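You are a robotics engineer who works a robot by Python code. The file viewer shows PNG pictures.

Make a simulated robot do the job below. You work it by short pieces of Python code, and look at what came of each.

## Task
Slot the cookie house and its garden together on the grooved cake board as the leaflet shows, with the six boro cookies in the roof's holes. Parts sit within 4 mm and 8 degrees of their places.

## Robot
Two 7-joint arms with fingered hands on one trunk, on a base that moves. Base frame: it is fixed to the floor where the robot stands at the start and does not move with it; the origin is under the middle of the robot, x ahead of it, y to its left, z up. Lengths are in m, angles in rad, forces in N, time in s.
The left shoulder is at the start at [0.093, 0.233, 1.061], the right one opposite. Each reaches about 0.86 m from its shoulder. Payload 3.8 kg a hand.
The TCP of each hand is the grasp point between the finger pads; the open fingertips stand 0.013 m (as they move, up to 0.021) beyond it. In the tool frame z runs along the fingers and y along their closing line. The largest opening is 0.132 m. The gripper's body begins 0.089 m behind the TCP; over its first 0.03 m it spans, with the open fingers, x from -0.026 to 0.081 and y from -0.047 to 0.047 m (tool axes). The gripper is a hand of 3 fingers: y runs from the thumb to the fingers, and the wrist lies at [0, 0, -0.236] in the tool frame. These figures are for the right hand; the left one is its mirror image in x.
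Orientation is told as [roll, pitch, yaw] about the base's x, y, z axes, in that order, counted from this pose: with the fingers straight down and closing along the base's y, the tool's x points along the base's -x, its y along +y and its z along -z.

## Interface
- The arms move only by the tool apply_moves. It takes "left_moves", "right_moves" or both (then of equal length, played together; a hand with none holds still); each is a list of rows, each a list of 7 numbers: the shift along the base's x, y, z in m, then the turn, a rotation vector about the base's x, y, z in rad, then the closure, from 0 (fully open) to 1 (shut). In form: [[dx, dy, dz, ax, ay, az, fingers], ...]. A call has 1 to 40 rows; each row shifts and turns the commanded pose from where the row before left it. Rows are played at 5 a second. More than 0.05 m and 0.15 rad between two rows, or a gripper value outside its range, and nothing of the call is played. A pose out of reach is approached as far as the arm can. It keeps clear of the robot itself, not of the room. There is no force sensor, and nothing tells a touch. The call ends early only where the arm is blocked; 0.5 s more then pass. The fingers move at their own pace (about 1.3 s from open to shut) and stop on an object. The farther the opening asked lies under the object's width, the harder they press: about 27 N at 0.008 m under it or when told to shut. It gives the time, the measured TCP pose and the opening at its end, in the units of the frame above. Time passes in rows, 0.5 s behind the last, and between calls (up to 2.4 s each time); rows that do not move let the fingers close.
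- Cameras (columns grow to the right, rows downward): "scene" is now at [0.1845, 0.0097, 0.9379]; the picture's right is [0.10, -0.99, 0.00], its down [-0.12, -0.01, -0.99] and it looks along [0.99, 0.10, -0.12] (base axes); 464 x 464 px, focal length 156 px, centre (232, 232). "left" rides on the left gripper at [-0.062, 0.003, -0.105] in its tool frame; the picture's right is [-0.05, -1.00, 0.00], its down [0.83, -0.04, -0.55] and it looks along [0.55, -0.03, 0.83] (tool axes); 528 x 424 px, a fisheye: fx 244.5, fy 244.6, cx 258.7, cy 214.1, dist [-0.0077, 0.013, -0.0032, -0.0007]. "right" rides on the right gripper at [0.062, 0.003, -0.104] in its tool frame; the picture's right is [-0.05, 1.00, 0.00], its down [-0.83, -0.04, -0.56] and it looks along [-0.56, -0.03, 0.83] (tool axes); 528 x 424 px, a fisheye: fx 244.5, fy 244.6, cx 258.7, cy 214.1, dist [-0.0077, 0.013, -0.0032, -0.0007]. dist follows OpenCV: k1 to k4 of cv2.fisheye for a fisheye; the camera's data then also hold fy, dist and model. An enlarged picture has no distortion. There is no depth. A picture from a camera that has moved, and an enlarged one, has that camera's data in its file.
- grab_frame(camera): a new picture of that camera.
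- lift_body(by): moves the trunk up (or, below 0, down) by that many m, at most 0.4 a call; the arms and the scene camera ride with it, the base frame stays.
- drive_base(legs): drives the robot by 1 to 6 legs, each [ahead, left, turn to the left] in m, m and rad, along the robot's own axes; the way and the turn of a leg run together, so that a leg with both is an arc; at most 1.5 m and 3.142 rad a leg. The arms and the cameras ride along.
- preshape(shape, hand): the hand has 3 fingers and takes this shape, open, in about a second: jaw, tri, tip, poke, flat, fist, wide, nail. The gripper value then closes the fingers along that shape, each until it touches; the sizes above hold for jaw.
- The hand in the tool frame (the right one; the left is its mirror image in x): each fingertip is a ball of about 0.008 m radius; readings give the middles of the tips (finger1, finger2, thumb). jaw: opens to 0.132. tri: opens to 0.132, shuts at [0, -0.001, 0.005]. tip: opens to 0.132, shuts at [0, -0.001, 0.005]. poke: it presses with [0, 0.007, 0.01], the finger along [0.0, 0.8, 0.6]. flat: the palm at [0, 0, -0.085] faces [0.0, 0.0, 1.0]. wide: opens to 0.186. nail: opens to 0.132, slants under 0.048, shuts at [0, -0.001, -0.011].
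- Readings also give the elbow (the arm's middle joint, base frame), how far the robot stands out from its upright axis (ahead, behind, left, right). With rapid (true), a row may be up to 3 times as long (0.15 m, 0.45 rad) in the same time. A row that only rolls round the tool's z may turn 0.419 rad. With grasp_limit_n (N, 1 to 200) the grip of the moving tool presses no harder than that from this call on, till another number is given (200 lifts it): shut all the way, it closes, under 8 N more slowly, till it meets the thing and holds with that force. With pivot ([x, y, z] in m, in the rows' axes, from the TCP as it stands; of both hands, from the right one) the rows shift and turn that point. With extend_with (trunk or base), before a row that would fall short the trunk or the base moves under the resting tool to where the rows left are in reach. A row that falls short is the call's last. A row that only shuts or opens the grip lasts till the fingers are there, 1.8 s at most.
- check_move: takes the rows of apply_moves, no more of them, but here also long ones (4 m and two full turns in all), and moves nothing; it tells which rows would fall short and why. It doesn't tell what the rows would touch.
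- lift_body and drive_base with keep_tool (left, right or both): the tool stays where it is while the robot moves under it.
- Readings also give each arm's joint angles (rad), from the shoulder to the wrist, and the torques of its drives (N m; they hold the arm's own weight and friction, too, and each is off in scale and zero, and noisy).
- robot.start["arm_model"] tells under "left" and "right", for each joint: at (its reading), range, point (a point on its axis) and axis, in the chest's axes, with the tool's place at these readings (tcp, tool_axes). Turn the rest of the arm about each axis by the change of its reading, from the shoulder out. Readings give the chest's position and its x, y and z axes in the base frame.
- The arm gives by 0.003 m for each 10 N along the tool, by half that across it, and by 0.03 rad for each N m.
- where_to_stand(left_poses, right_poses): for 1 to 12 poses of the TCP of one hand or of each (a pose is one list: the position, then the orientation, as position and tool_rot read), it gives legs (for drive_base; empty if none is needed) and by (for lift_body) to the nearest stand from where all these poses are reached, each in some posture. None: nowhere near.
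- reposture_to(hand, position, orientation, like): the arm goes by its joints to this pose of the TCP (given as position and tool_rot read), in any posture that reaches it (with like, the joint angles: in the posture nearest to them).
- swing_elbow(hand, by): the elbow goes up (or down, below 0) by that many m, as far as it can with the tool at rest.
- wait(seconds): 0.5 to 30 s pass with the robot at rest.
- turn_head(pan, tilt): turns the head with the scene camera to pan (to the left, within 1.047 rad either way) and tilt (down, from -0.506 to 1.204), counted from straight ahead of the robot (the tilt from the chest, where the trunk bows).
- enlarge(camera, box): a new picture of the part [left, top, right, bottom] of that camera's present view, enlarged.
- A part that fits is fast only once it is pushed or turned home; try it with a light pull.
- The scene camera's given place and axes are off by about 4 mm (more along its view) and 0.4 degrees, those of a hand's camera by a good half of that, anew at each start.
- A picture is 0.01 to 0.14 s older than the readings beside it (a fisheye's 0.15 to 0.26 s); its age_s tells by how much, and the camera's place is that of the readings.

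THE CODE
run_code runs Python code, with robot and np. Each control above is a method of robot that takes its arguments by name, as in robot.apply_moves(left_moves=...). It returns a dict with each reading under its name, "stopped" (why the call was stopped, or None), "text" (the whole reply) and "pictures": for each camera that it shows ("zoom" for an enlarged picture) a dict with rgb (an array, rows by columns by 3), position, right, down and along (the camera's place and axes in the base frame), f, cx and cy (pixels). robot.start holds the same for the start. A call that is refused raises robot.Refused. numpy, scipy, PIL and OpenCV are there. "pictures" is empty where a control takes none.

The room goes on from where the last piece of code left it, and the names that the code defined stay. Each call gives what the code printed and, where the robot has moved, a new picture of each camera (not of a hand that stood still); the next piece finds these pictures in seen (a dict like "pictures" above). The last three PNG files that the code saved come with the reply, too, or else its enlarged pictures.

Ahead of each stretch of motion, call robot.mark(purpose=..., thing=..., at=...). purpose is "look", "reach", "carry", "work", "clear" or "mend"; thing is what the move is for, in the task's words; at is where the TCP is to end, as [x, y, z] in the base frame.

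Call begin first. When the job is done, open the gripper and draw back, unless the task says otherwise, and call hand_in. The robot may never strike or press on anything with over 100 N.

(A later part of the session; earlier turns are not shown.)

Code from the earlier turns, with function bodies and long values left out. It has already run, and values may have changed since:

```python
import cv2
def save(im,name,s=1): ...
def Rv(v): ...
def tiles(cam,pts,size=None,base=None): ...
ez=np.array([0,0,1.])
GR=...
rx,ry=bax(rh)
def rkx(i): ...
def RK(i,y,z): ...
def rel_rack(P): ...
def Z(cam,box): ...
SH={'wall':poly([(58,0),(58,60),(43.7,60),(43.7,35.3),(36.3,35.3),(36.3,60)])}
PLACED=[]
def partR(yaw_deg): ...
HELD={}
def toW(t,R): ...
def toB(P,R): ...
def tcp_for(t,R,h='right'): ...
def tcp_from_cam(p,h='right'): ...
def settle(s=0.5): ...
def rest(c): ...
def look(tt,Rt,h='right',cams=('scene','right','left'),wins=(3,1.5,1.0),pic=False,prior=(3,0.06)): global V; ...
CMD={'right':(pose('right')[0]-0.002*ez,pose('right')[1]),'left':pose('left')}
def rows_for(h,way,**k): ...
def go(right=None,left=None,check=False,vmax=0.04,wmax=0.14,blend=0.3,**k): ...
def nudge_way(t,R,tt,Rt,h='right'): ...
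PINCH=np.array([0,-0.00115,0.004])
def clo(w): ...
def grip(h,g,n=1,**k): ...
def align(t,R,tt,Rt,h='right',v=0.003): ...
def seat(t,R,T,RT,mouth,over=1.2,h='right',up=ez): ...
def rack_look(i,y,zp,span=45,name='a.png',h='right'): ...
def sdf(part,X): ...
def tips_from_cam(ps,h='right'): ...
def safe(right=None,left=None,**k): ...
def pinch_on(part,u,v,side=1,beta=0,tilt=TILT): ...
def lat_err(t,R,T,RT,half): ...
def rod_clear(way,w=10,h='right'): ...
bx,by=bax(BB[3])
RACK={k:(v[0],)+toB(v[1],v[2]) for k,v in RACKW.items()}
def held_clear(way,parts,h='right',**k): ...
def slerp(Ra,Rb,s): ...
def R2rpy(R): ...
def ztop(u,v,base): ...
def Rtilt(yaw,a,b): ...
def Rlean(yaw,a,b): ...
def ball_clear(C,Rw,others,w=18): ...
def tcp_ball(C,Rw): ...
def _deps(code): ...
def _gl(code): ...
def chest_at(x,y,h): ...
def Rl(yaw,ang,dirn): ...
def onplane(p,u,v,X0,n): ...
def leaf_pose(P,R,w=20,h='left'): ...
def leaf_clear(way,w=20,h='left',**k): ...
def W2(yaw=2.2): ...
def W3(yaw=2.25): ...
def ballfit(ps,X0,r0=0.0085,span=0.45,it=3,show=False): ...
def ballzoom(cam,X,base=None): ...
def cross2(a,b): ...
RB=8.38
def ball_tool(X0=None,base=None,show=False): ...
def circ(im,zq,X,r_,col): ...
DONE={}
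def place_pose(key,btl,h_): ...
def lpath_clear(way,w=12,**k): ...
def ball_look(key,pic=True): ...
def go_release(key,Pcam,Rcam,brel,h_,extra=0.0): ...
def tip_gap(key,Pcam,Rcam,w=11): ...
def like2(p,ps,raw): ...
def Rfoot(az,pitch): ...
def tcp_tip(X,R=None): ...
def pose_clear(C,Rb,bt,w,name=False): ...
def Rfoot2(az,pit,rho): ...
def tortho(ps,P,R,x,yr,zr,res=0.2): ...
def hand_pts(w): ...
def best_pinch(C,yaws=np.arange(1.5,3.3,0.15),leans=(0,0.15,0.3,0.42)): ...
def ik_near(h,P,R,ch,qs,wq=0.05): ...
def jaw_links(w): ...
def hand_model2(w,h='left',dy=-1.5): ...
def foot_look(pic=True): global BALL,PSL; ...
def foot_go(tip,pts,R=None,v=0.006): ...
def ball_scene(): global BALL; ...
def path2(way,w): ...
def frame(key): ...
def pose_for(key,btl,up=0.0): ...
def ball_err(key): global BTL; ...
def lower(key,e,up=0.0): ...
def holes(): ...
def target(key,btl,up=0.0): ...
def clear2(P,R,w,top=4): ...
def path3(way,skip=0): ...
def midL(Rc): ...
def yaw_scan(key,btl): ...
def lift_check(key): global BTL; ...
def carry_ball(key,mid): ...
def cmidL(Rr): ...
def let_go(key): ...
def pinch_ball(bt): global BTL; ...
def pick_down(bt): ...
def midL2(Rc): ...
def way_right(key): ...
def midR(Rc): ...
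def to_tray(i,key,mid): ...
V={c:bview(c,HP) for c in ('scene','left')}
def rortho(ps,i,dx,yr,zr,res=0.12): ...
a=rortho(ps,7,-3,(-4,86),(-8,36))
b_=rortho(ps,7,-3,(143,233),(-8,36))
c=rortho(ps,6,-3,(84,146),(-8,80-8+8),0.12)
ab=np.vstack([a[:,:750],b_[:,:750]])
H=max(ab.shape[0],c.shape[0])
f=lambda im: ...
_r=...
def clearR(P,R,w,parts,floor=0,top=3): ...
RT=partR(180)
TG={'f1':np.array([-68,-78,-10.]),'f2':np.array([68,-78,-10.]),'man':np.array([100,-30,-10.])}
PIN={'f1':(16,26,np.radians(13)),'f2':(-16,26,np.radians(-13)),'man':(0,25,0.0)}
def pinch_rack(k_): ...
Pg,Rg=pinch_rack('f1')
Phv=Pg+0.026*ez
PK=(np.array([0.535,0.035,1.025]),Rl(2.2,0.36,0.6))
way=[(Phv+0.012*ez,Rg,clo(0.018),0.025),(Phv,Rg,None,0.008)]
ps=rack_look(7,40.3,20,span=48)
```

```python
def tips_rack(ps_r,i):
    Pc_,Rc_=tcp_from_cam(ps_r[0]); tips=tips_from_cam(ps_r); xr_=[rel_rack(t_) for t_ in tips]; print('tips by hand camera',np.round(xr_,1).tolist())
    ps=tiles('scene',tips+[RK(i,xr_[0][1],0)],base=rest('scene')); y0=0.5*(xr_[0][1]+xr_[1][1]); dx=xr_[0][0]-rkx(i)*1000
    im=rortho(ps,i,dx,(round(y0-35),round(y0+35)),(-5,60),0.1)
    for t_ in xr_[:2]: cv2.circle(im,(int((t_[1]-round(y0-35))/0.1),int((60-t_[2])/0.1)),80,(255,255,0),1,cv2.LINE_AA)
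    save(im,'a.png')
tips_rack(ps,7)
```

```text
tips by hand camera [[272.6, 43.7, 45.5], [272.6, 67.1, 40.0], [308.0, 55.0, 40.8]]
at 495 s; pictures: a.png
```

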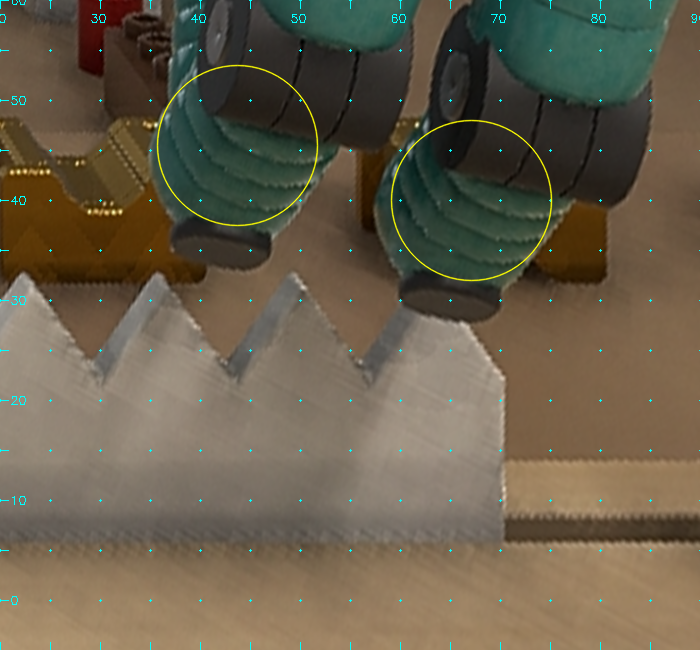

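```python
Pc,Rc=CMD['right']; d=0.0015*rx+0.0015*ry-0.0262*ez
safe(right=[(Pc+d+0.017*ez,None,None,0.009),(Pc+d,None,None,0.007)],blend=0)
r=grip('right',1.0,grasp_limit_n=200); r=settle(); print(r['right_width'],r['right_fingertips'])
b=rest('right'); Pcam,Rcam=tcp_from_cam(b); print(np.round(rel_rack(Pcam),1)); save(Z('right',[180,95,340,255]),'a.png',1.3)
```

```text
5 every row is in reach
right meas-cmd [ 0.2 -1.6  0.5] [2. 2. 0.] w 0.0182 q [ 1.74  1.35 -2.1   1.35 -1.03  1.27  1.48] 
right meas-cmd [ 0.2 -1.3  0.7] [1. 2. 0.] w 0.0026 q [ 1.74  1.35 -2.1   1.35 -1.03  1.27  1.48] 
0.0025 [[0.0118, 0.0075, 0.0051], [-0.0127, 0.0092, 0.0052], [0.0003, -0.0081, 0.0027]]
[292.   56.7  20.4]
at 498 s; pictures: scene, right, a.png
```

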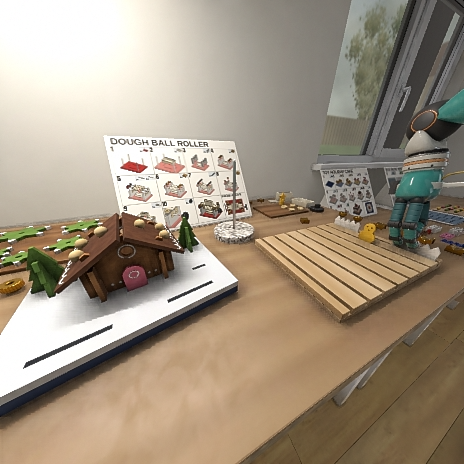

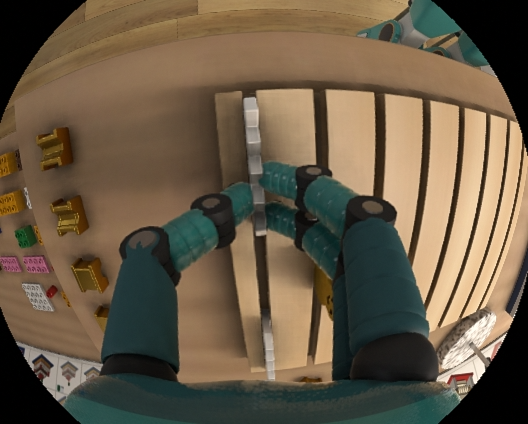

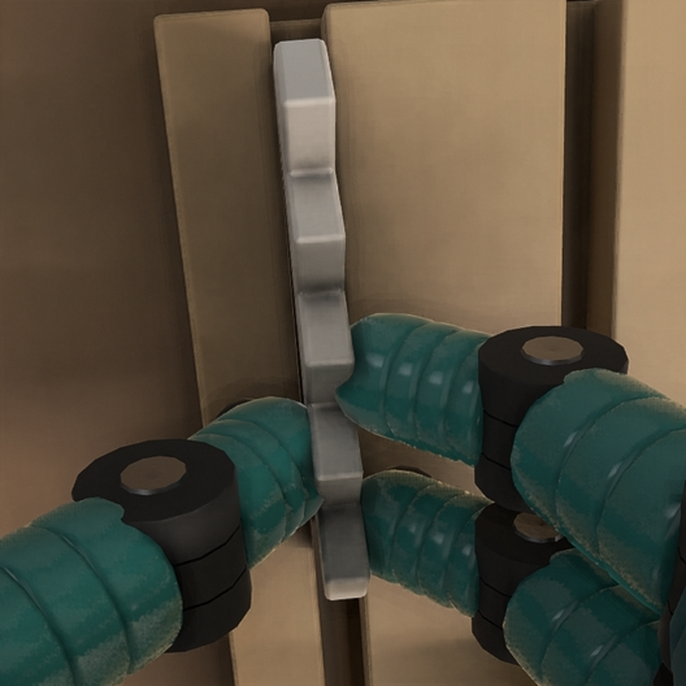

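```python
def held_at(k_,dx,dy):
    b=rest('right'); Pcam,Rcam=tcp_from_cam(b); sh,t_,R_=RACK[k_]; Pp,Rp=toW(t_,R_); Pp=Pp+(dx*rx+dy*ry)/1000
    a_=Rcam.T@(Pp-Pcam); A_=Rcam.T@Rp; pin=A_.T@(PINCH-a_); a_=a_+A_[:,2]*pin[2]
    HELD['right']=(sh,a_,A_); print('pinch in the part',np.round(pin*1000,1)); return RACK.pop(k_)
def pathR(way,parts,w=6):
    P,R=CMD['right']; worst=(99,'')
    for rw in rows_for('right',way):
        P=P+np.array(rw[:3]); R=Rv(np.array(rw[3:6]))@R; c_=clearR(P,R,w,parts,floor=-50,top=1)[0]; worst=min(worst,(c_[1],c_[0]))
    return worst
def carry_part(k_,hov=15,up=0.085):
    Pc,Rc=CMD['right']; Ph,Rh=tcp_for(TG[k_]+[0,0,hov],RT); zt=Pc[2]+up
    way=[(Pc+0.013*ez,None,None,0.0065),(Pc+0.045*ez,None,None,0.02),(Pc+up*ez-0.03*rx,slerp(Rc,Rh,0.12),None,0.035),
         (np.r_[(0.5*Pc+0.5*Ph)[:2]+[0.01,0],zt],slerp(Rc,Rh,0.6),None,0.048),(Ph+0.04*ez-0.012*by,Rh,None,0.048),(Ph+0.012*ez-0.002*by,Rh,None,0.02),(Ph,Rh,None,0.008)]
    parts=PLACED+list(RACK.values()); pc=pathR(way,parts); hc=min(x[0] for x in held_clear(way,parts)); print(pc,hc,rod_clear(way)); assert pc[0]>4 and hc[0]>8
    robot.mark(purpose='carry',thing='fence' if k_!='man' else 'figure',at=list(tcp_for(TG[k_],RT)[0]))
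    safe(right=way); settle()
F1=held_at('f1',2.7,1.0); carry_part('f1')
t,R=look(TG['f1'],RT,pic=True)
```

```text
pinch in the part [14.5 26.4 -0.2]
(8.8, 'roof9:tm') (34.8, 'man') 164
24 every row is in reach
right meas-cmd [-0.8 -0.5  1. ] [-2.  5.  0.] w 0.0025 q [ 2.05 -0.   -1.71  1.28 -1.18  1.39  1.2 ] 
scene n 38 inl 31 mad 0.09 | right n 32 inl 28 mad 0.11 | left n 31 inl 26 mad 0.31 | sd [0.07 0.06 0.14 0.29 0.16 0.09]
pos [-66.42 -80.45   5.49] err [ 1.58 -2.45 15.49] rot err deg [-0.79 -0.18  0.47]
in hand [ 9.6  -1.34 33.27] up [ 0.224  0.066 -0.972] u [-0.975  0.025 -0.223]
at 504 s; pictures: scene, right, a.png
```

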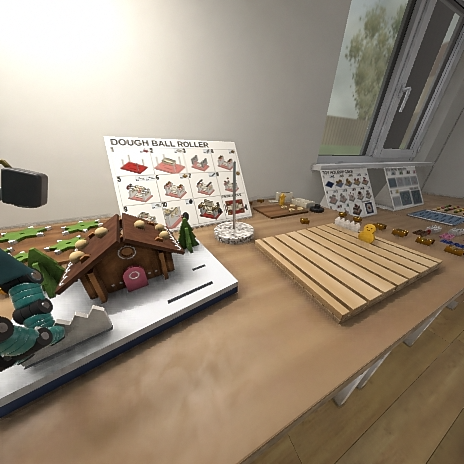

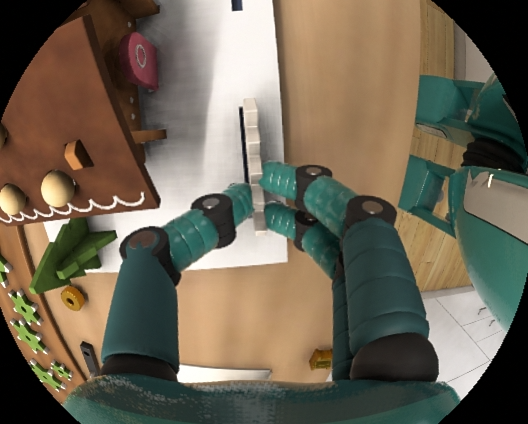

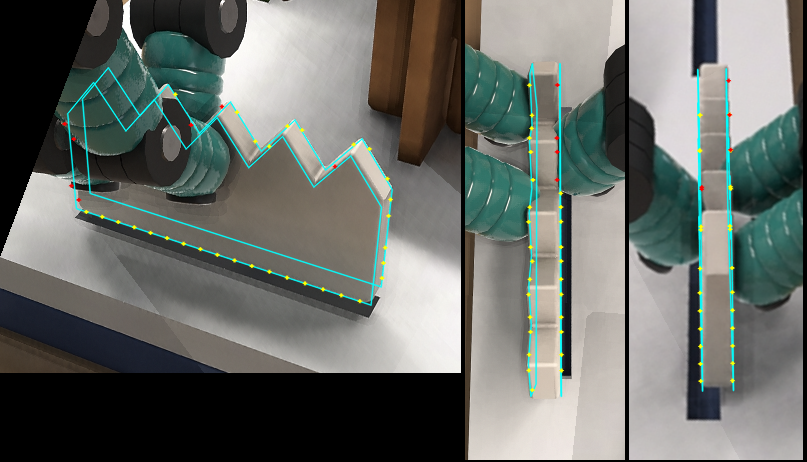

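```python
T=TG['f1']; align(t,R,T+[0,0,11.5],RT); t,R=look(T,RT,pic=True); print(lat_err(t,R,T,RT,35))
```

```text
right meas-cmd [-1.3  0.4  0.3] [-3. -1. -0.] w 0.0025 q [ 2.05 -0.01 -1.72  1.29 -1.19  1.37  1.22] 
scene n 39 inl 30 mad 0.1 | right n 41 inl 32 mad 0.19 | left n 31 inl 27 mad 0.26 | sd [0.06 0.03 0.07 0.11 0.16 0.08]
pos [-68.81 -78.57   1.55] err [-0.81 -0.57 11.55] rot err deg [0.47 0.02 0.09]
in hand [ 8.83 -0.75 33.08] up [ 0.224  0.074 -0.972] u [-0.974  0.027 -0.223]
(array([-0.5104, -0.6207]), np.float64(0.8070657241839142))
at 505 s; pictures: scene, right, a.png
```

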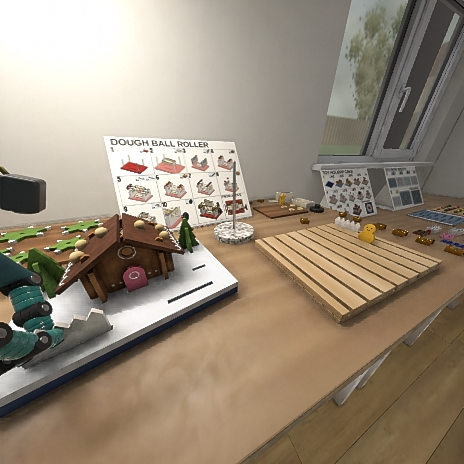

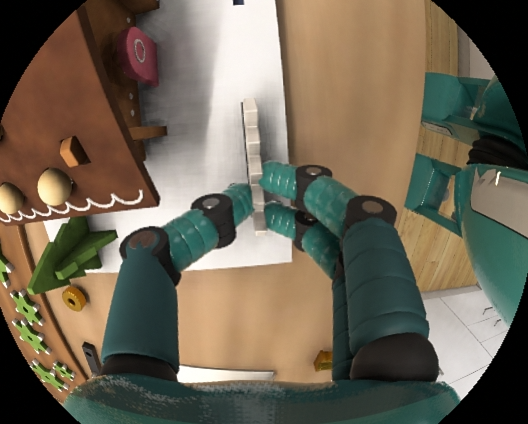

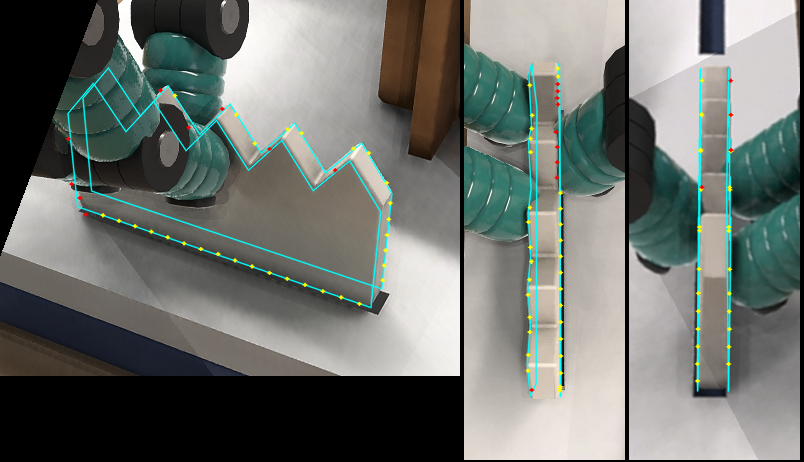

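```python
seat(t,R,T,RT,10,over=0.6); t,R=look(T,RT,pic=True)
```

```text
right meas-cmd [-0.2 -0.   1.8] [-2.  1. -1.] w 0.0025 q [ 2.03 -0.03 -1.73  1.26 -1.19  1.37  1.2 ] 
scene n 18 inl 16 mad 0.06 | right n 34 inl 28 mad 0.26 | left n 28 inl 25 mad 0.2 | sd [0.07 0.09 0.13 0.42 0.29 0.12]
pos [-68.27 -77.52  -8.66] err [-0.27  0.48  1.34] rot err deg [-0.26  0.05 -0.07]
in hand [ 8.99 -1.08 31.1 ] up [ 0.225  0.069 -0.972] u [-0.974  0.026 -0.224]
at 507 s; pictures: scene, right, a.png
```

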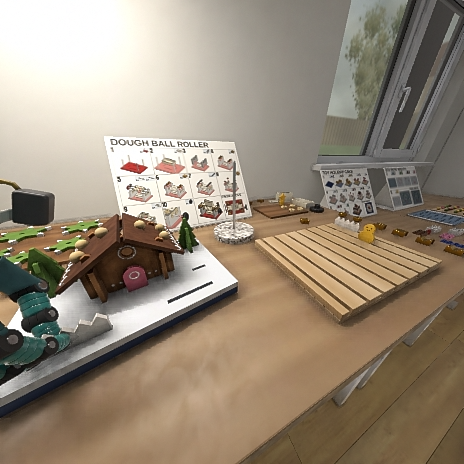

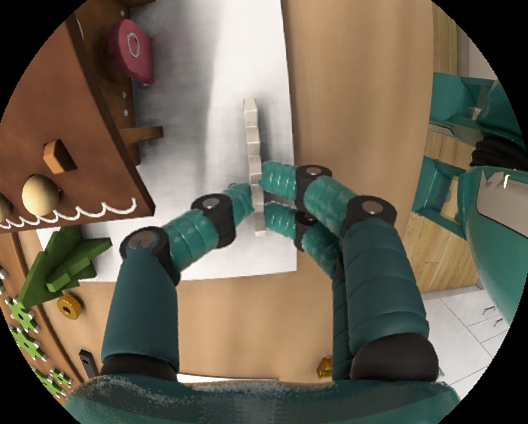

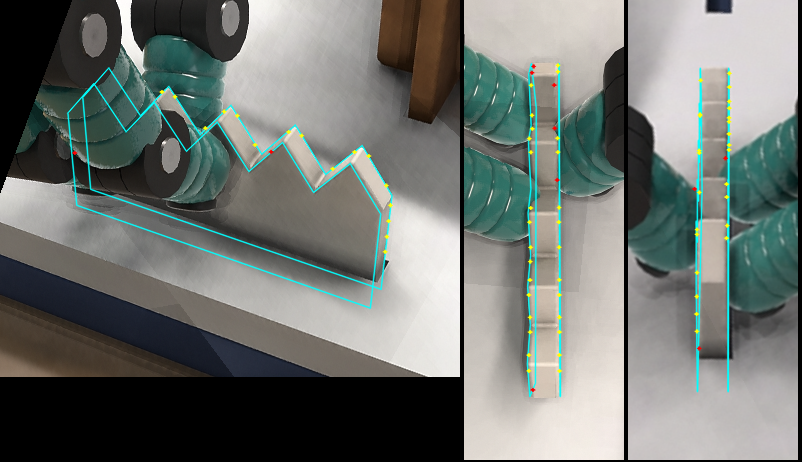

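```python
Pc,Rc=CMD['right']; robot.mark(purpose='clear',thing='fence',at=list(Pc+0.04*ez))
r=grip('right',clo(0.014)); r=settle(); print(r['right_width'],r['right_fingertips'])
t,R=look(T,RT,pic=True); Pcam,Rcam=tcp_from_cam(V['right'][0]); print(clearR(Pcam,Rcam,14,PLACED+[('fence',t,R)],top=4))
```

```text
right meas-cmd [0.3 0.6 0.4] [-1. -0.  0.] w 0.0138 q [ 2.03 -0.03 -1.73  1.26 -1.2   1.36  1.2 ] 
0.0142 [[0.0116, 0.0155, 0.0048], [-0.0123, 0.0151, 0.0048], [0.0002, -0.0154, 0.004]]
scene n 18 inl 18 mad 0.1 | right n 35 inl 32 mad 0.15 | left n 25 inl 24 mad 0.23 | sd [0.06 0.08 0.11 0.37 0.28 0.1 ]
pos [-68.08 -77.85  -8.75] err [-0.08  0.15  1.25] rot err deg [-0.58 -0.24 -0.27]
in hand [ 9.17 -0.77 31.26] up [ 0.22   0.064 -0.973] u [-0.975  0.022 -0.219]
[('floor:nail', 2.0), ('roof9:tm', 2.7), ('fence11:td', 3.2), ('gable3:tp', 26.8)]
at 509 s; pictures: scene, right, a.png
```

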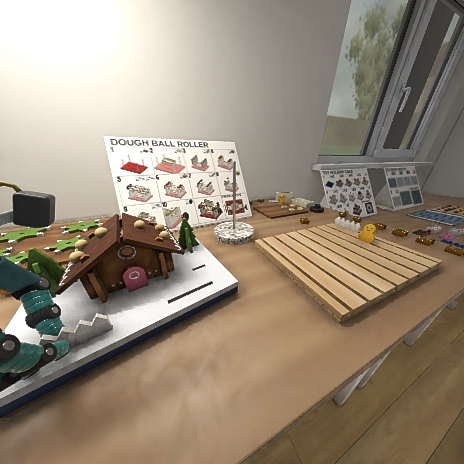

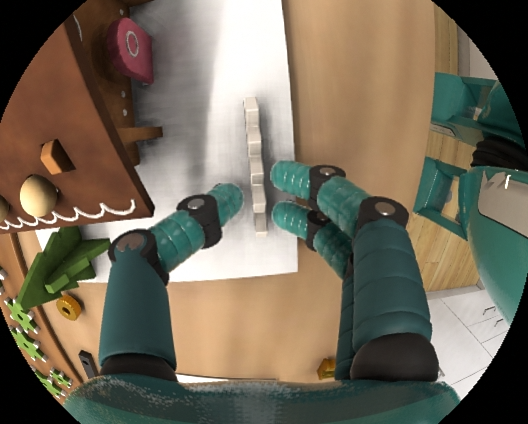

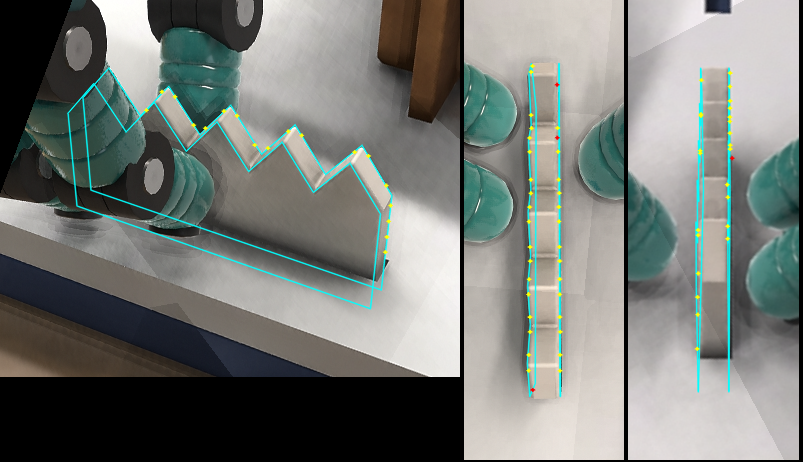

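```python
PLACED.append(('fence',t,R)); HELD.pop('right')
def to_rack(k_,out,up=0.085):
    global Pg
    Pc,Rc=CMD['right']; Pg,Rg=pinch_rack(k_); Phv=Pg+(0.026 if k_!='man' else 0.036)*ez+0.001*rx; zt=Pg[2]+up
    way=[(Pc+0.008*ez+0.0015*out,None,None,0.006),(Pc+0.026*ez+0.003*out,None,None,0.014),(Pc+0.055*ez-0.015*by,None,clo(0.018),0.03),
         (np.r_[(0.5*Pc+0.5*Phv)[:2]+[0.01,0],zt],slerp(Rc,Rg,0.5),None,0.048),(np.r_[Phv[:2]-0.03*rx[:2],zt],slerp(Rc,Rg,0.95),None,0.048),(Phv+0.014*ez,Rg,None,0.035),(Phv,Rg,None,0.008)]
    pc=pathR(way,PLACED+list(RACK.values()),15); print(pc,rod_clear(way)); assert pc[0]>2.5
    robot.mark(purpose='reach',thing='fence' if k_!='man' else 'figure',at=list(Pg))
    safe(right=way); settle()
to_rack('f2',-bx); ps=rack_look(7,187.8,20,span=48)
```

```text
(2.9, 'roof9:tm') 132
23 every row is in reach
right meas-cmd [-2.1 -0.8  0.5] [-0.  1. -2.] w 0.0183 q [ 1.7   1.38 -1.96  1.34 -1.05  0.92  1.46] 
tcp cam [290.5 169.5  48. ] read [290.8 169.1  46.7] want [289.5 170.9  20. ]
at 515 s; pictures: scene, right, a.png
```

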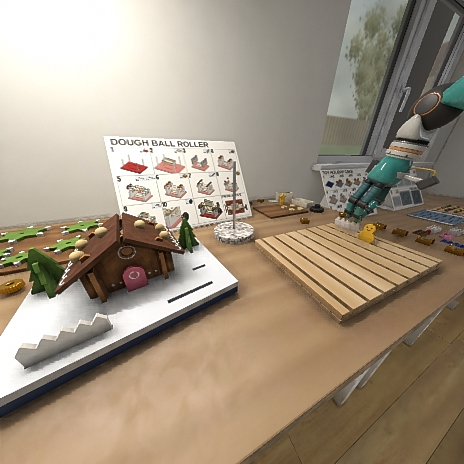

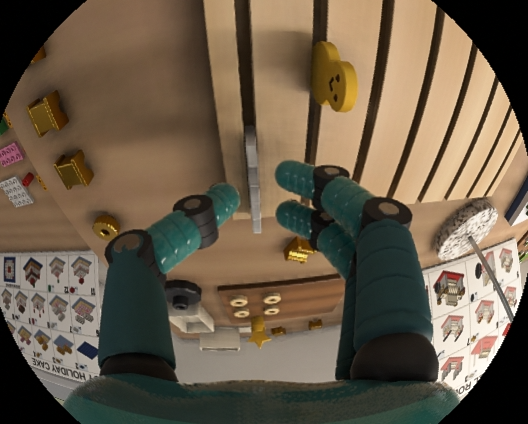

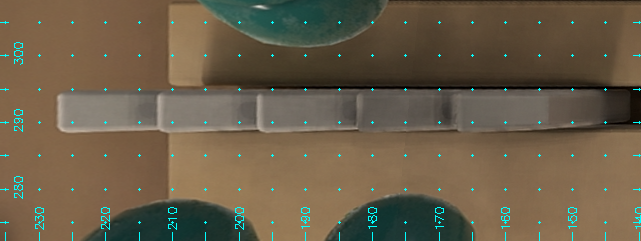

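```python
Pc,Rc=CMD['right']; d=0.0*rx+0.0033*ry-0.0271*ez
safe(right=[(Pc+d+0.017*ez,None,None,0.01),(Pc+d,None,None,0.007)],blend=0)
r=grip('right',1.0); r=settle(); print(r['right_width'],r['right_fingertips'])
b=rest('right'); Pcam,Rcam=tcp_from_cam(b); print(np.round(rel_rack(Pcam),1)); save(Z('right',[180,125,340,285]),'a.png',1.3)
```

```text
5 every row is in reach
right meas-cmd [-0.4  1.   0.3] [-0.  2.  0.] w 0.0183 q [ 1.64  1.34 -1.95  1.31 -1.04  0.87  1.44] 
right meas-cmd [-0.7  0.7  0.5] [-0.  2. -2.] w 0.0022 q [ 1.64  1.34 -1.95  1.31 -1.04  0.87  1.44] 
0.0024 [[0.0117, 0.0071, 0.0053], [-0.0122, 0.0083, 0.0047], [0.0004, -0.0085, 0.0019]]
[290.6 172.3  18.8]
at 518 s; pictures: scene, right, a.png
```

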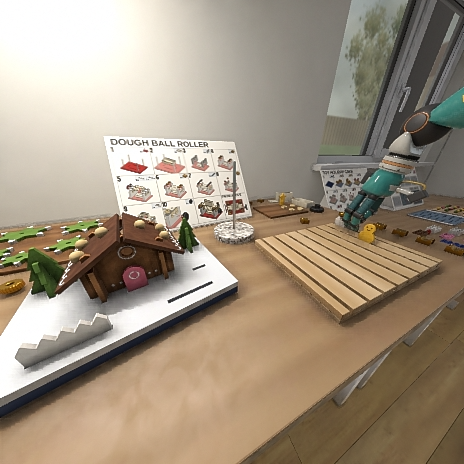

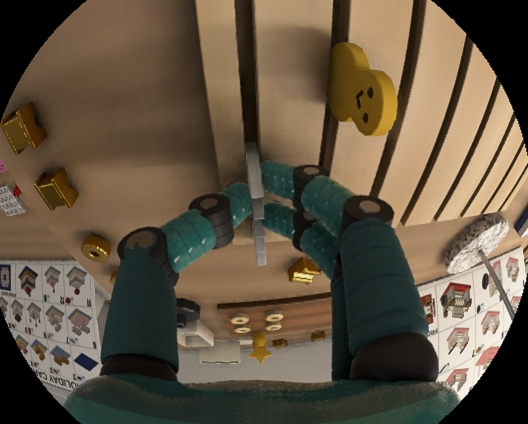

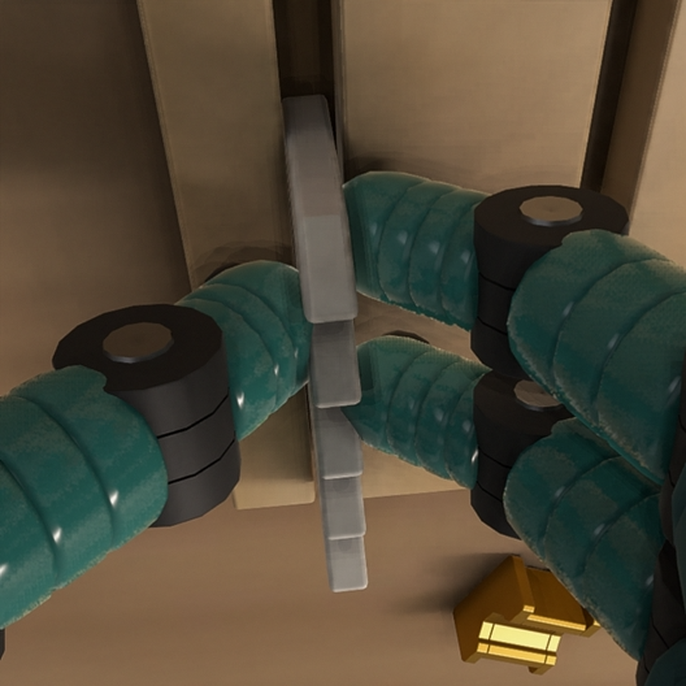

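```python
F2=held_at('f2',1.2,2.0); carry_part('f2'); T=TG['f2']
t,R=look(T,RT,pic=True); Ps,Rs=nudge_way(t,R,T,RT); Pcam,Rcam=tcp_from_cam(V['right'][0]); Pc,Rc=CMD['right']
print(clearR(Pcam+Ps-Pc,Rs@Rc.T@Rcam,14,PLACED))
```

```text
pinch in the part [-16.6  24.8  -0.1]
(10.3, 'roof10:tm') (41.5, 'man') 124
23 every row is in reach
right meas-cmd [ 0.4  0.6 -1. ] [-0. -2. -2.] w 0.0024 q [ 1.83  0.71 -1.74  1.74 -1.16  1.03  0.82] 
scene n 35 inl 26 mad 0.11 | right n 44 inl 34 mad 0.2 | left n 49 inl 45 mad 0.28 | sd [0.12 0.03 0.07 0.11 0.18 0.07]
pos [ 68.85 -80.09   4.08] err [ 0.85 -2.09 14.08] rot err deg [1.09 0.13 0.47]
in hand [-9.62 -1.19 32.35] up [-0.22   0.098 -0.971] u [-0.975 -0.009  0.22 ]
[('floor:nail', 1.4), ('roof10:tm', 4.5), ('gable3:tp', 27.9)]
at 523 s; pictures: scene, right, a.png
```

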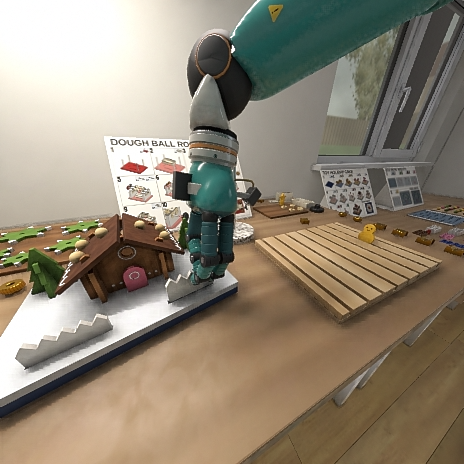

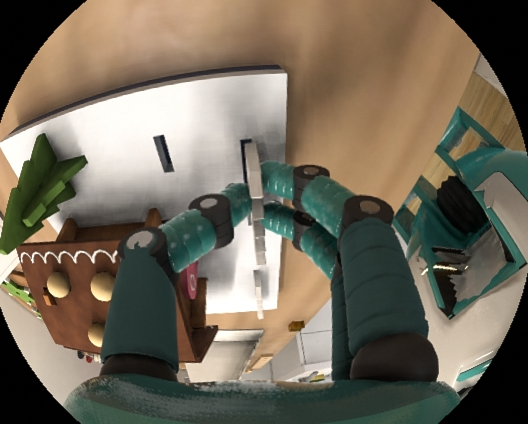

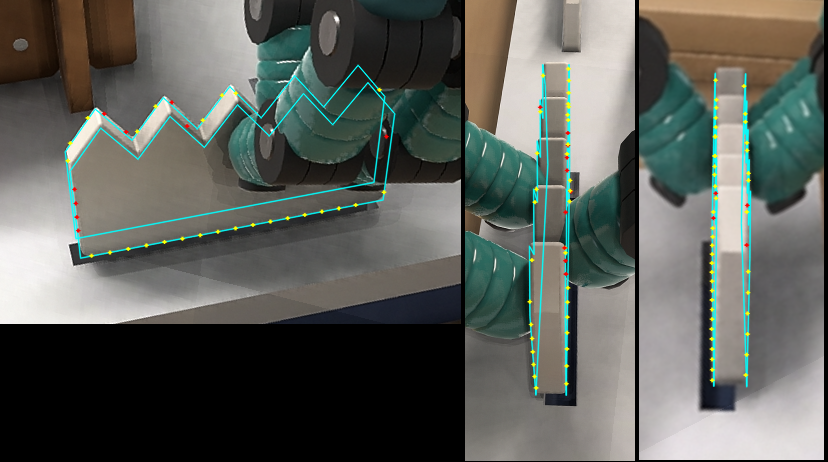

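```python
align(t,R,T+[0,0,11.6],RT); t,R=look(T,RT,pic=True); print(lat_err(t,R,T,RT,35))
```

```text
right meas-cmd [-0.2  0.5  0.2] [-1. -0. -1.] w 0.0024 q [ 1.82  0.69 -1.74  1.7  -1.14  1.05  0.8 ] 
scene n 35 inl 26 mad 0.08 | right n 46 inl 43 mad 0.22 | left n 30 inl 22 mad 0.35 | sd [0.12 0.03 0.08 0.13 0.17 0.07]
pos [ 69.18 -77.6    2.1 ] err [ 1.18  0.4  12.1 ] rot err deg [-1.05 -0.08  0.17]
in hand [-8.58 -1.52 31.56] up [-0.221  0.08  -0.972] u [-0.975 -0.006  0.222]
(array([0.5009, 0.2902]), np.float64(-1.179172136720652))
at 525 s; pictures: scene, right, a.png
```

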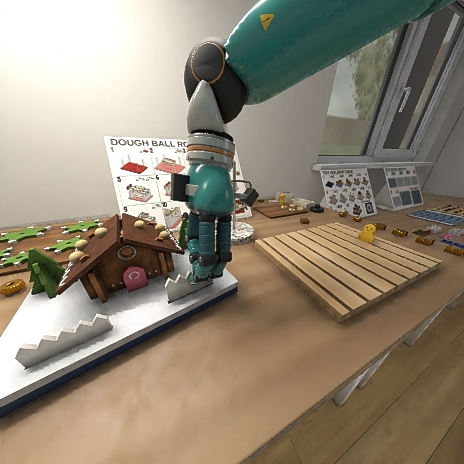

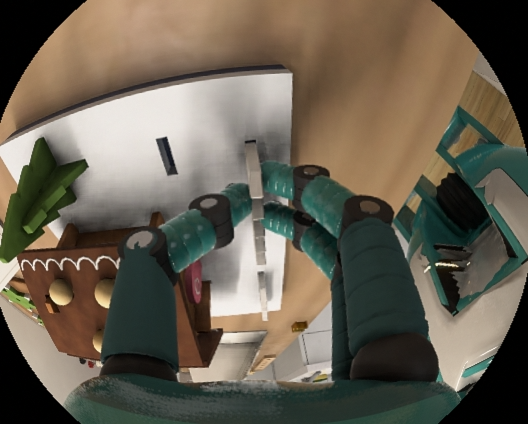

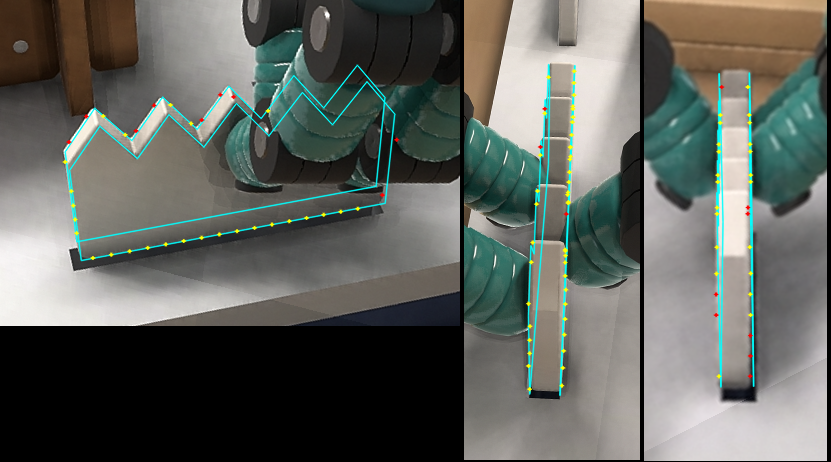

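```python
seat(t,slerp(R,RT,0.5),T,RT,10,over=0.3); t,R=look(T,RT,pic=True)
```

```text
right meas-cmd [-0.1  0.3  1.1] [ 1. -2.  1.] w 0.0023 q [ 1.81  0.69 -1.75  1.7  -1.17  1.02  0.82] 
scene n 17 inl 15 mad 0.12 | right n 26 inl 20 mad 0.16 | left n 27 inl 23 mad 0.32 | sd [0.08 0.08 0.17 0.4  0.39 0.1 ]
pos [ 67.55 -78.01  -8.29] err [-0.45 -0.01  1.71] rot err deg [-0.88 -0.65  0.18]
in hand [-9.46 -1.33 29.71] up [-0.232  0.074 -0.97 ] u [-0.973 -0.005  0.232]
at 527 s; pictures: scene, right, a.png
```

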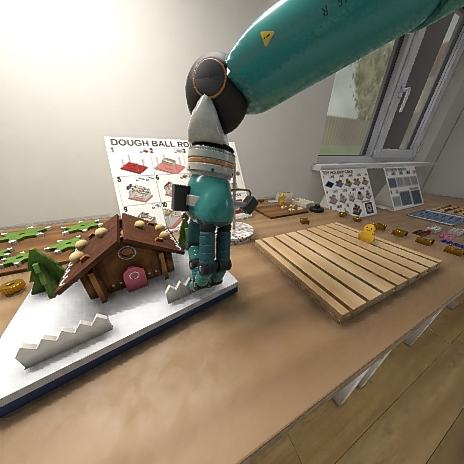

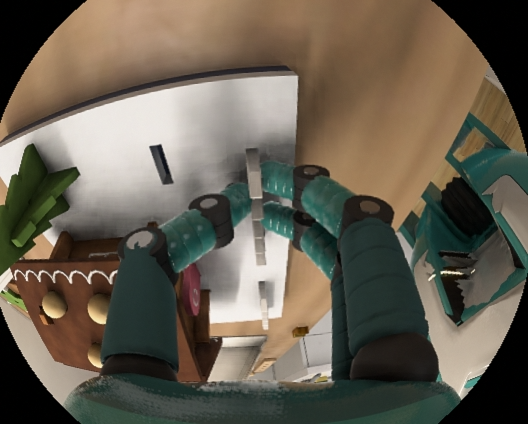

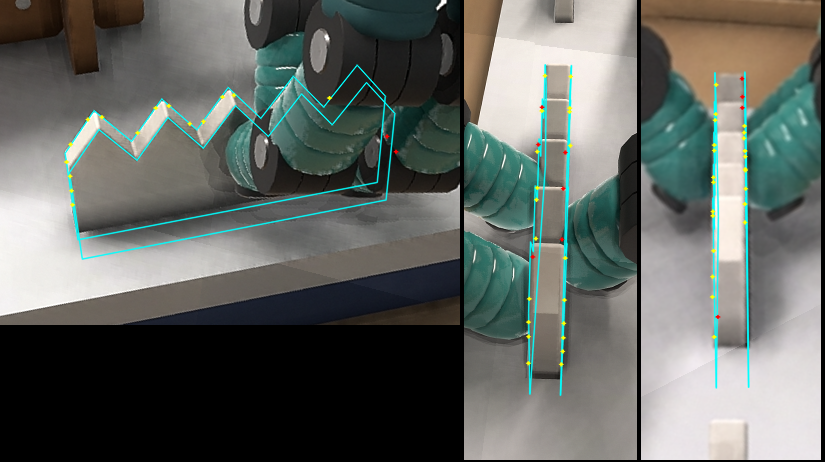

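```python
robot.mark(purpose='clear',thing='fence',at=list(CMD['right'][0]+0.055*ez))
r=grip('right',clo(0.014)); r=settle(); print(r['right_width'])
t,R=look(T,RT,pic=True)
print(t, R)
```

```text
right meas-cmd [0.8 0.6 1. ] [-0. -4.  1.] w 0.0135 q [ 1.81  0.68 -1.75  1.71 -1.17  1.02  0.82] 
0.013
scene n 20 inl 18 mad 0.13 | right n 24 inl 17 mad 0.16 | left n 27 inl 24 mad 0.2 | sd [0.07 0.05 0.11 0.24 0.29 0.08]
pos [ 67.51 -77.66  -8.47] err [-0.49  0.34  1.53] rot err deg [-0.13 -0.52  0.03]
in hand [-9.47 -1.69 29.86] up [-0.23   0.087 -0.969] u [-0.973 -0.008  0.23 ]
[ 67.506  -77.6645  -8.4654] [[-1.     -0.0091 -0.0005]
 [-0.0005  0.0022  1.    ]
 [-0.0091  1.     -0.0022]]
at 528 s; pictures: scene, right, a.png
```

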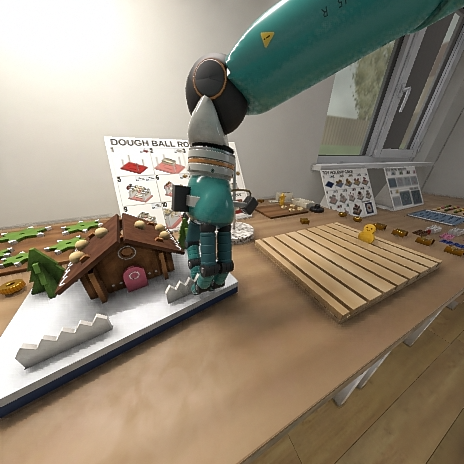

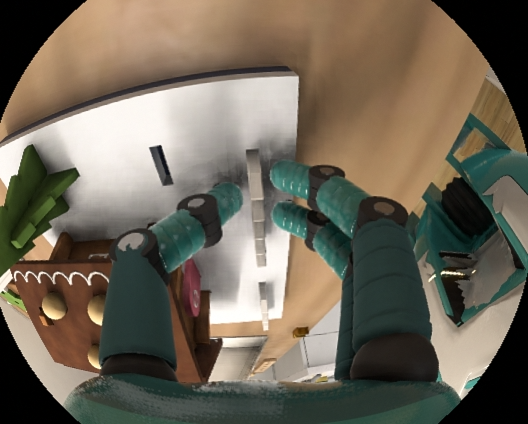

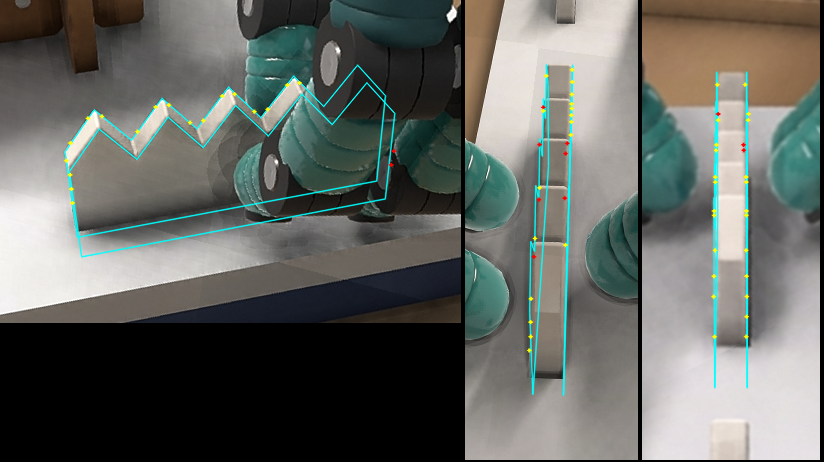

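```python
PLACED.append(('fence',t,R)); HELD.pop('right')
print(RACK['man'], PIN['man'], SH['man'].min(0), SH['man'].max(0))
to_rack('man',bx)
ps=rack_look(6,113.9,30,span=35)
```

```text
('man', array([ 492.0378, -158.4396,  -15.9144]), array([[ 0.1808,  0.    ,  0.9835],
       [ 0.9835,  0.    , -0.1808],
       [ 0.    ,  1.    ,  0.    ]])) (0, 25, 0.0) [-16.7   0. ] [16.7 55.8]
(3.0, 'roof10:tm') 139
23 every row is in reach
right meas-cmd [-0.8  0.4 -0.9] [-2.  5.  5.] w 0.0166 q [ 1.85  1.39 -2.07  1.49 -1.07  1.12  1.6 ] 
tcp cam [249.9 112.9  55.2] read [250.8 113.4  54.2] want [250.5 113.9  19.1]
at 534 s; pictures: scene, right, a.png
```

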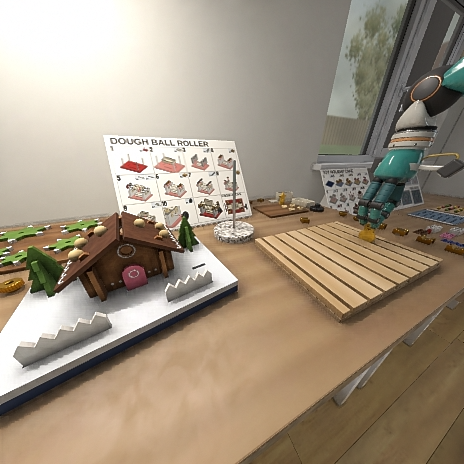

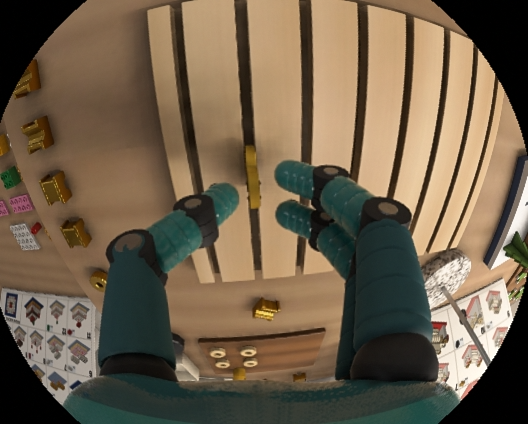

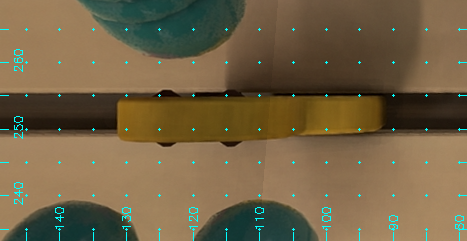

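```python
sh,t_,R_=RACK['man']; Pp,Rp=toW(t_,R_)
print(rel_rack(Pp))
def draw_part(p,sh,Pp,Rp,th=0.003):
    im=p['rgb'].copy()
    for s in(-th,th):
        pts=[Pp+Rp@np.array([u/1000,v/1000,s]) for u,v in SH[sh]]
        d=np.array(pts)-np.array(p['position'])
        x=d@np.array(p['right']); y=d@np.array(p['down']); z=d@np.array(p['along'])
        uv=np.c_[p['cx']+p['f']*x/z,p['cy']+p['f']*y/z]
        cv2.polylines(im,[np.round(uv*16).astype(np.int32)],True,(0,255,255),1,cv2.LINE_AA,4)
    return im
ps2=tiles('right',[Pp+0.028*ez],size=130,base=rest('right'))
ps3=tiles('scene',[Pp+0.028*ez],base=rest('scene'))
print(len(ps2),len(ps3),ps2[0]['rgb'].shape,ps3[0]['rgb'].shape)
save(draw_part(ps2[0],sh,Pp,Rp),'a.png'); save(draw_part(ps3[0],sh,Pp,Rp),'b.png')
```

```text
[251.3 113.9 -10. ]
2 2 (528, 528, 3) (464, 464, 3)
at 534 s; pictures: a.png, b.png
```

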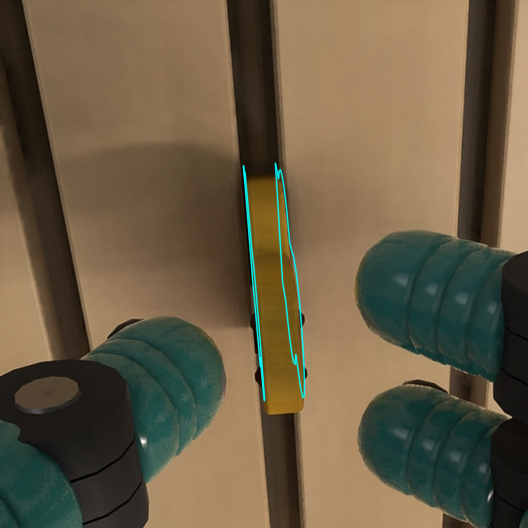

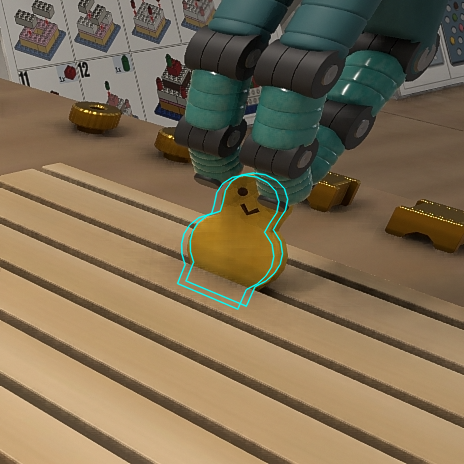

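```python
Pc,Rc=CMD['right']
Pn=Pc+(0.8*rx+3.2*ry)/1000
robot.mark(purpose='reach',thing='figure',at=list(Pn-0.0355*ez))
go(right=[(Pn-0.010*ez,None,None,0.008),(Pn-0.029*ez,None,None,0.012),(Pn-0.0355*ez,None,None,0.004)]); settle()
ps=rack_look(6,116,13,span=35)
tips_rack(ps,6)
```

```text
right meas-cmd [-1.   0.2  0.2] [-2.  4.  4.] w 0.0166 q [ 1.77  1.35 -2.07  1.46 -1.08  1.04  1.59] 
tcp cam [252.5 115.7  18.4] read [251.7 115.9  19.5] want [250.5 113.9  19.1]
tips by hand camera [[235.6, 103.6, 14.8], [235.5, 127.6, 14.7], [269.3, 115.8, 13.0]]
at 536 s; pictures: scene, right, a.png
```

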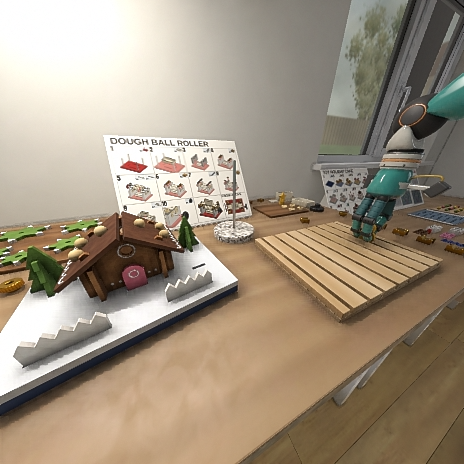

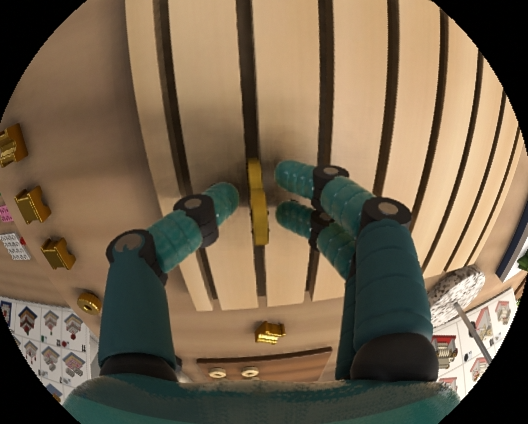

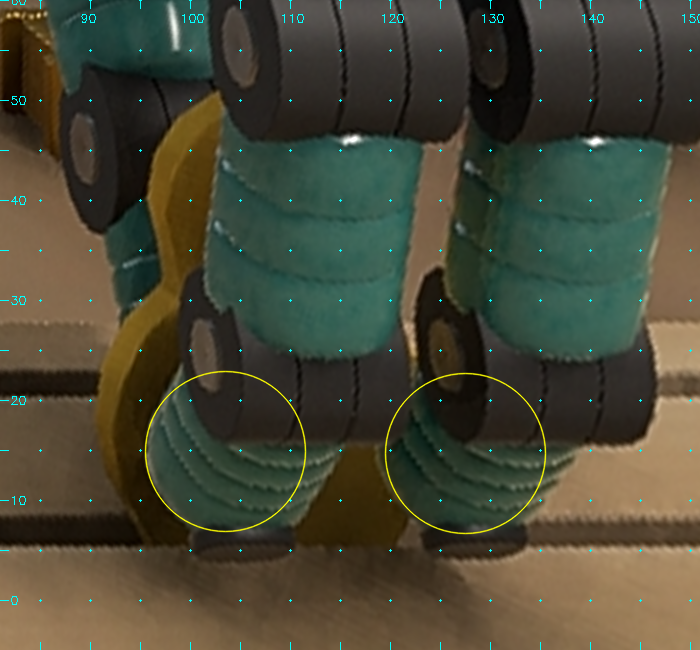

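```python
ps=rack_look(6,116,14,span=35)
save(draw_part(tiles('right',[Pp+0.025*ez],size=130,base=rest('right'))[0],sh,Pp+0.0023*ry,Rp),'b.png')
```

```text
tcp cam [252.5 115.7  18.4] read [251.7 115.9  19.5] want [250.5 113.9  19.1]
at 536 s; pictures: a.png, b.png
```

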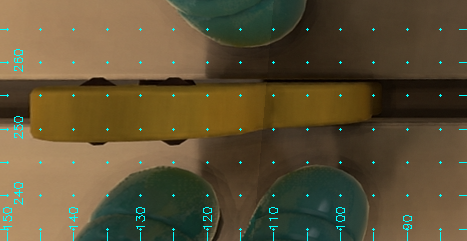

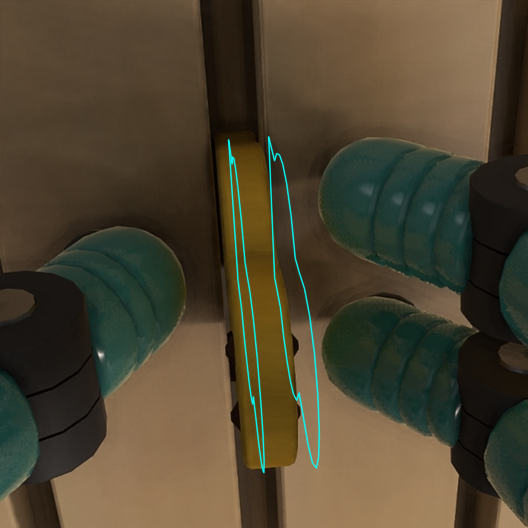

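```python
r=grip('right',1.0); r=settle(); print(r['right_width'])
ps=rack_look(6,116,14,span=35)
save(draw_part(tiles('right',[Pp+0.025*ez],size=130,base=rest('right'))[0],sh,Pp+0.0016*ry+0.002*rx,Rp),'b.png')
```

```text
right meas-cmd [-0.6 -0.   0. ] [-1.  3.  4.] w 0.0003 q [ 1.77  1.35 -2.07  1.46 -1.08  1.04  1.59] 
0.0008
tcp cam [252.7 115.7  18.4] read [252.  115.9  19.5] want [250.5 113.9  19.1]
at 538 s; pictures: scene, right, a.png, b.png
```

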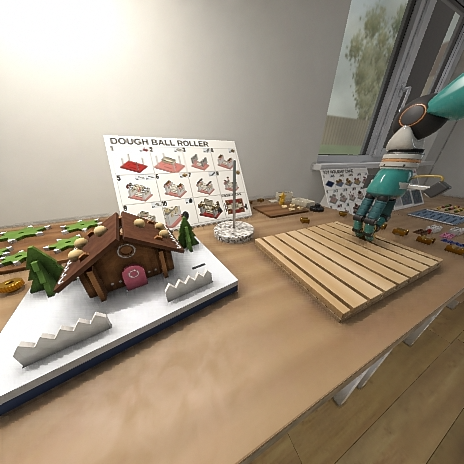

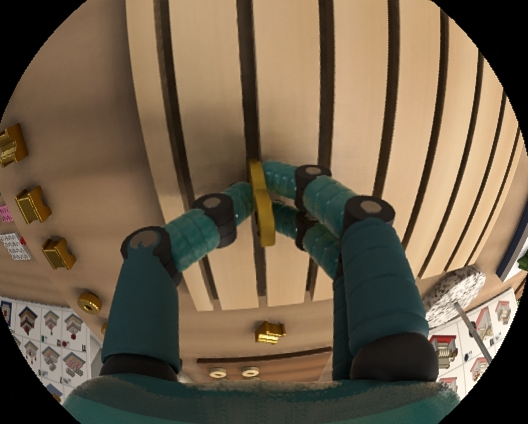

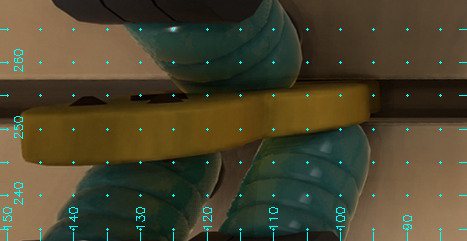

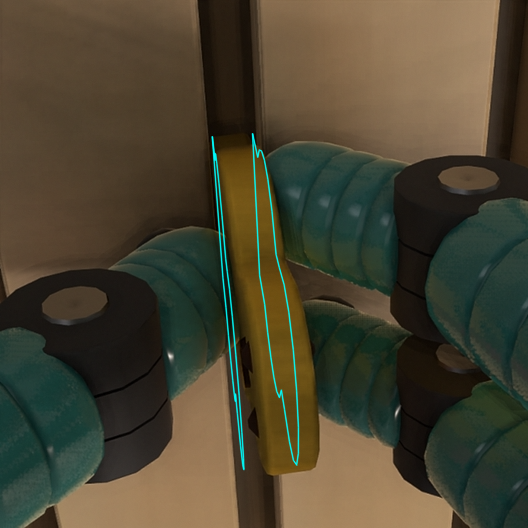

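```python
keep=held_at('man',1.6,1.6)
T=TG['man']; print(T)
carry_part('man',hov=16)
t,R=look(T,RT,pic=True,wins=(4,2.5,1.5,1.0),prior=(3,0.12))
```

```text
pinch in the part [ 0.1 24.3  0.7]
[100. -30. -10.]
(7.3, 'roof10:f1d') (5.7, 'roof') 103
Traceback (most recent call last):
  File "code270", line 3, in <module>
    carry_part('man',hov=16)
    ~~~~~~~~~~^^^^^^^^^^^^^^
  File "code254", line 15, in carry_part
    parts=PLACED+list(RACK.values()); pc=pathR(way,parts); hc=min(x[0] for x in held_clear(way,parts)); print(pc,hc,rod_clear(way)); assert pc[0]>4 and hc[0]>8
                                                                                                                                            ^^^^^^^^^^^^^^^^^^^
AssertionError
at 538 s; pictures: none, as the robot has not moved
```

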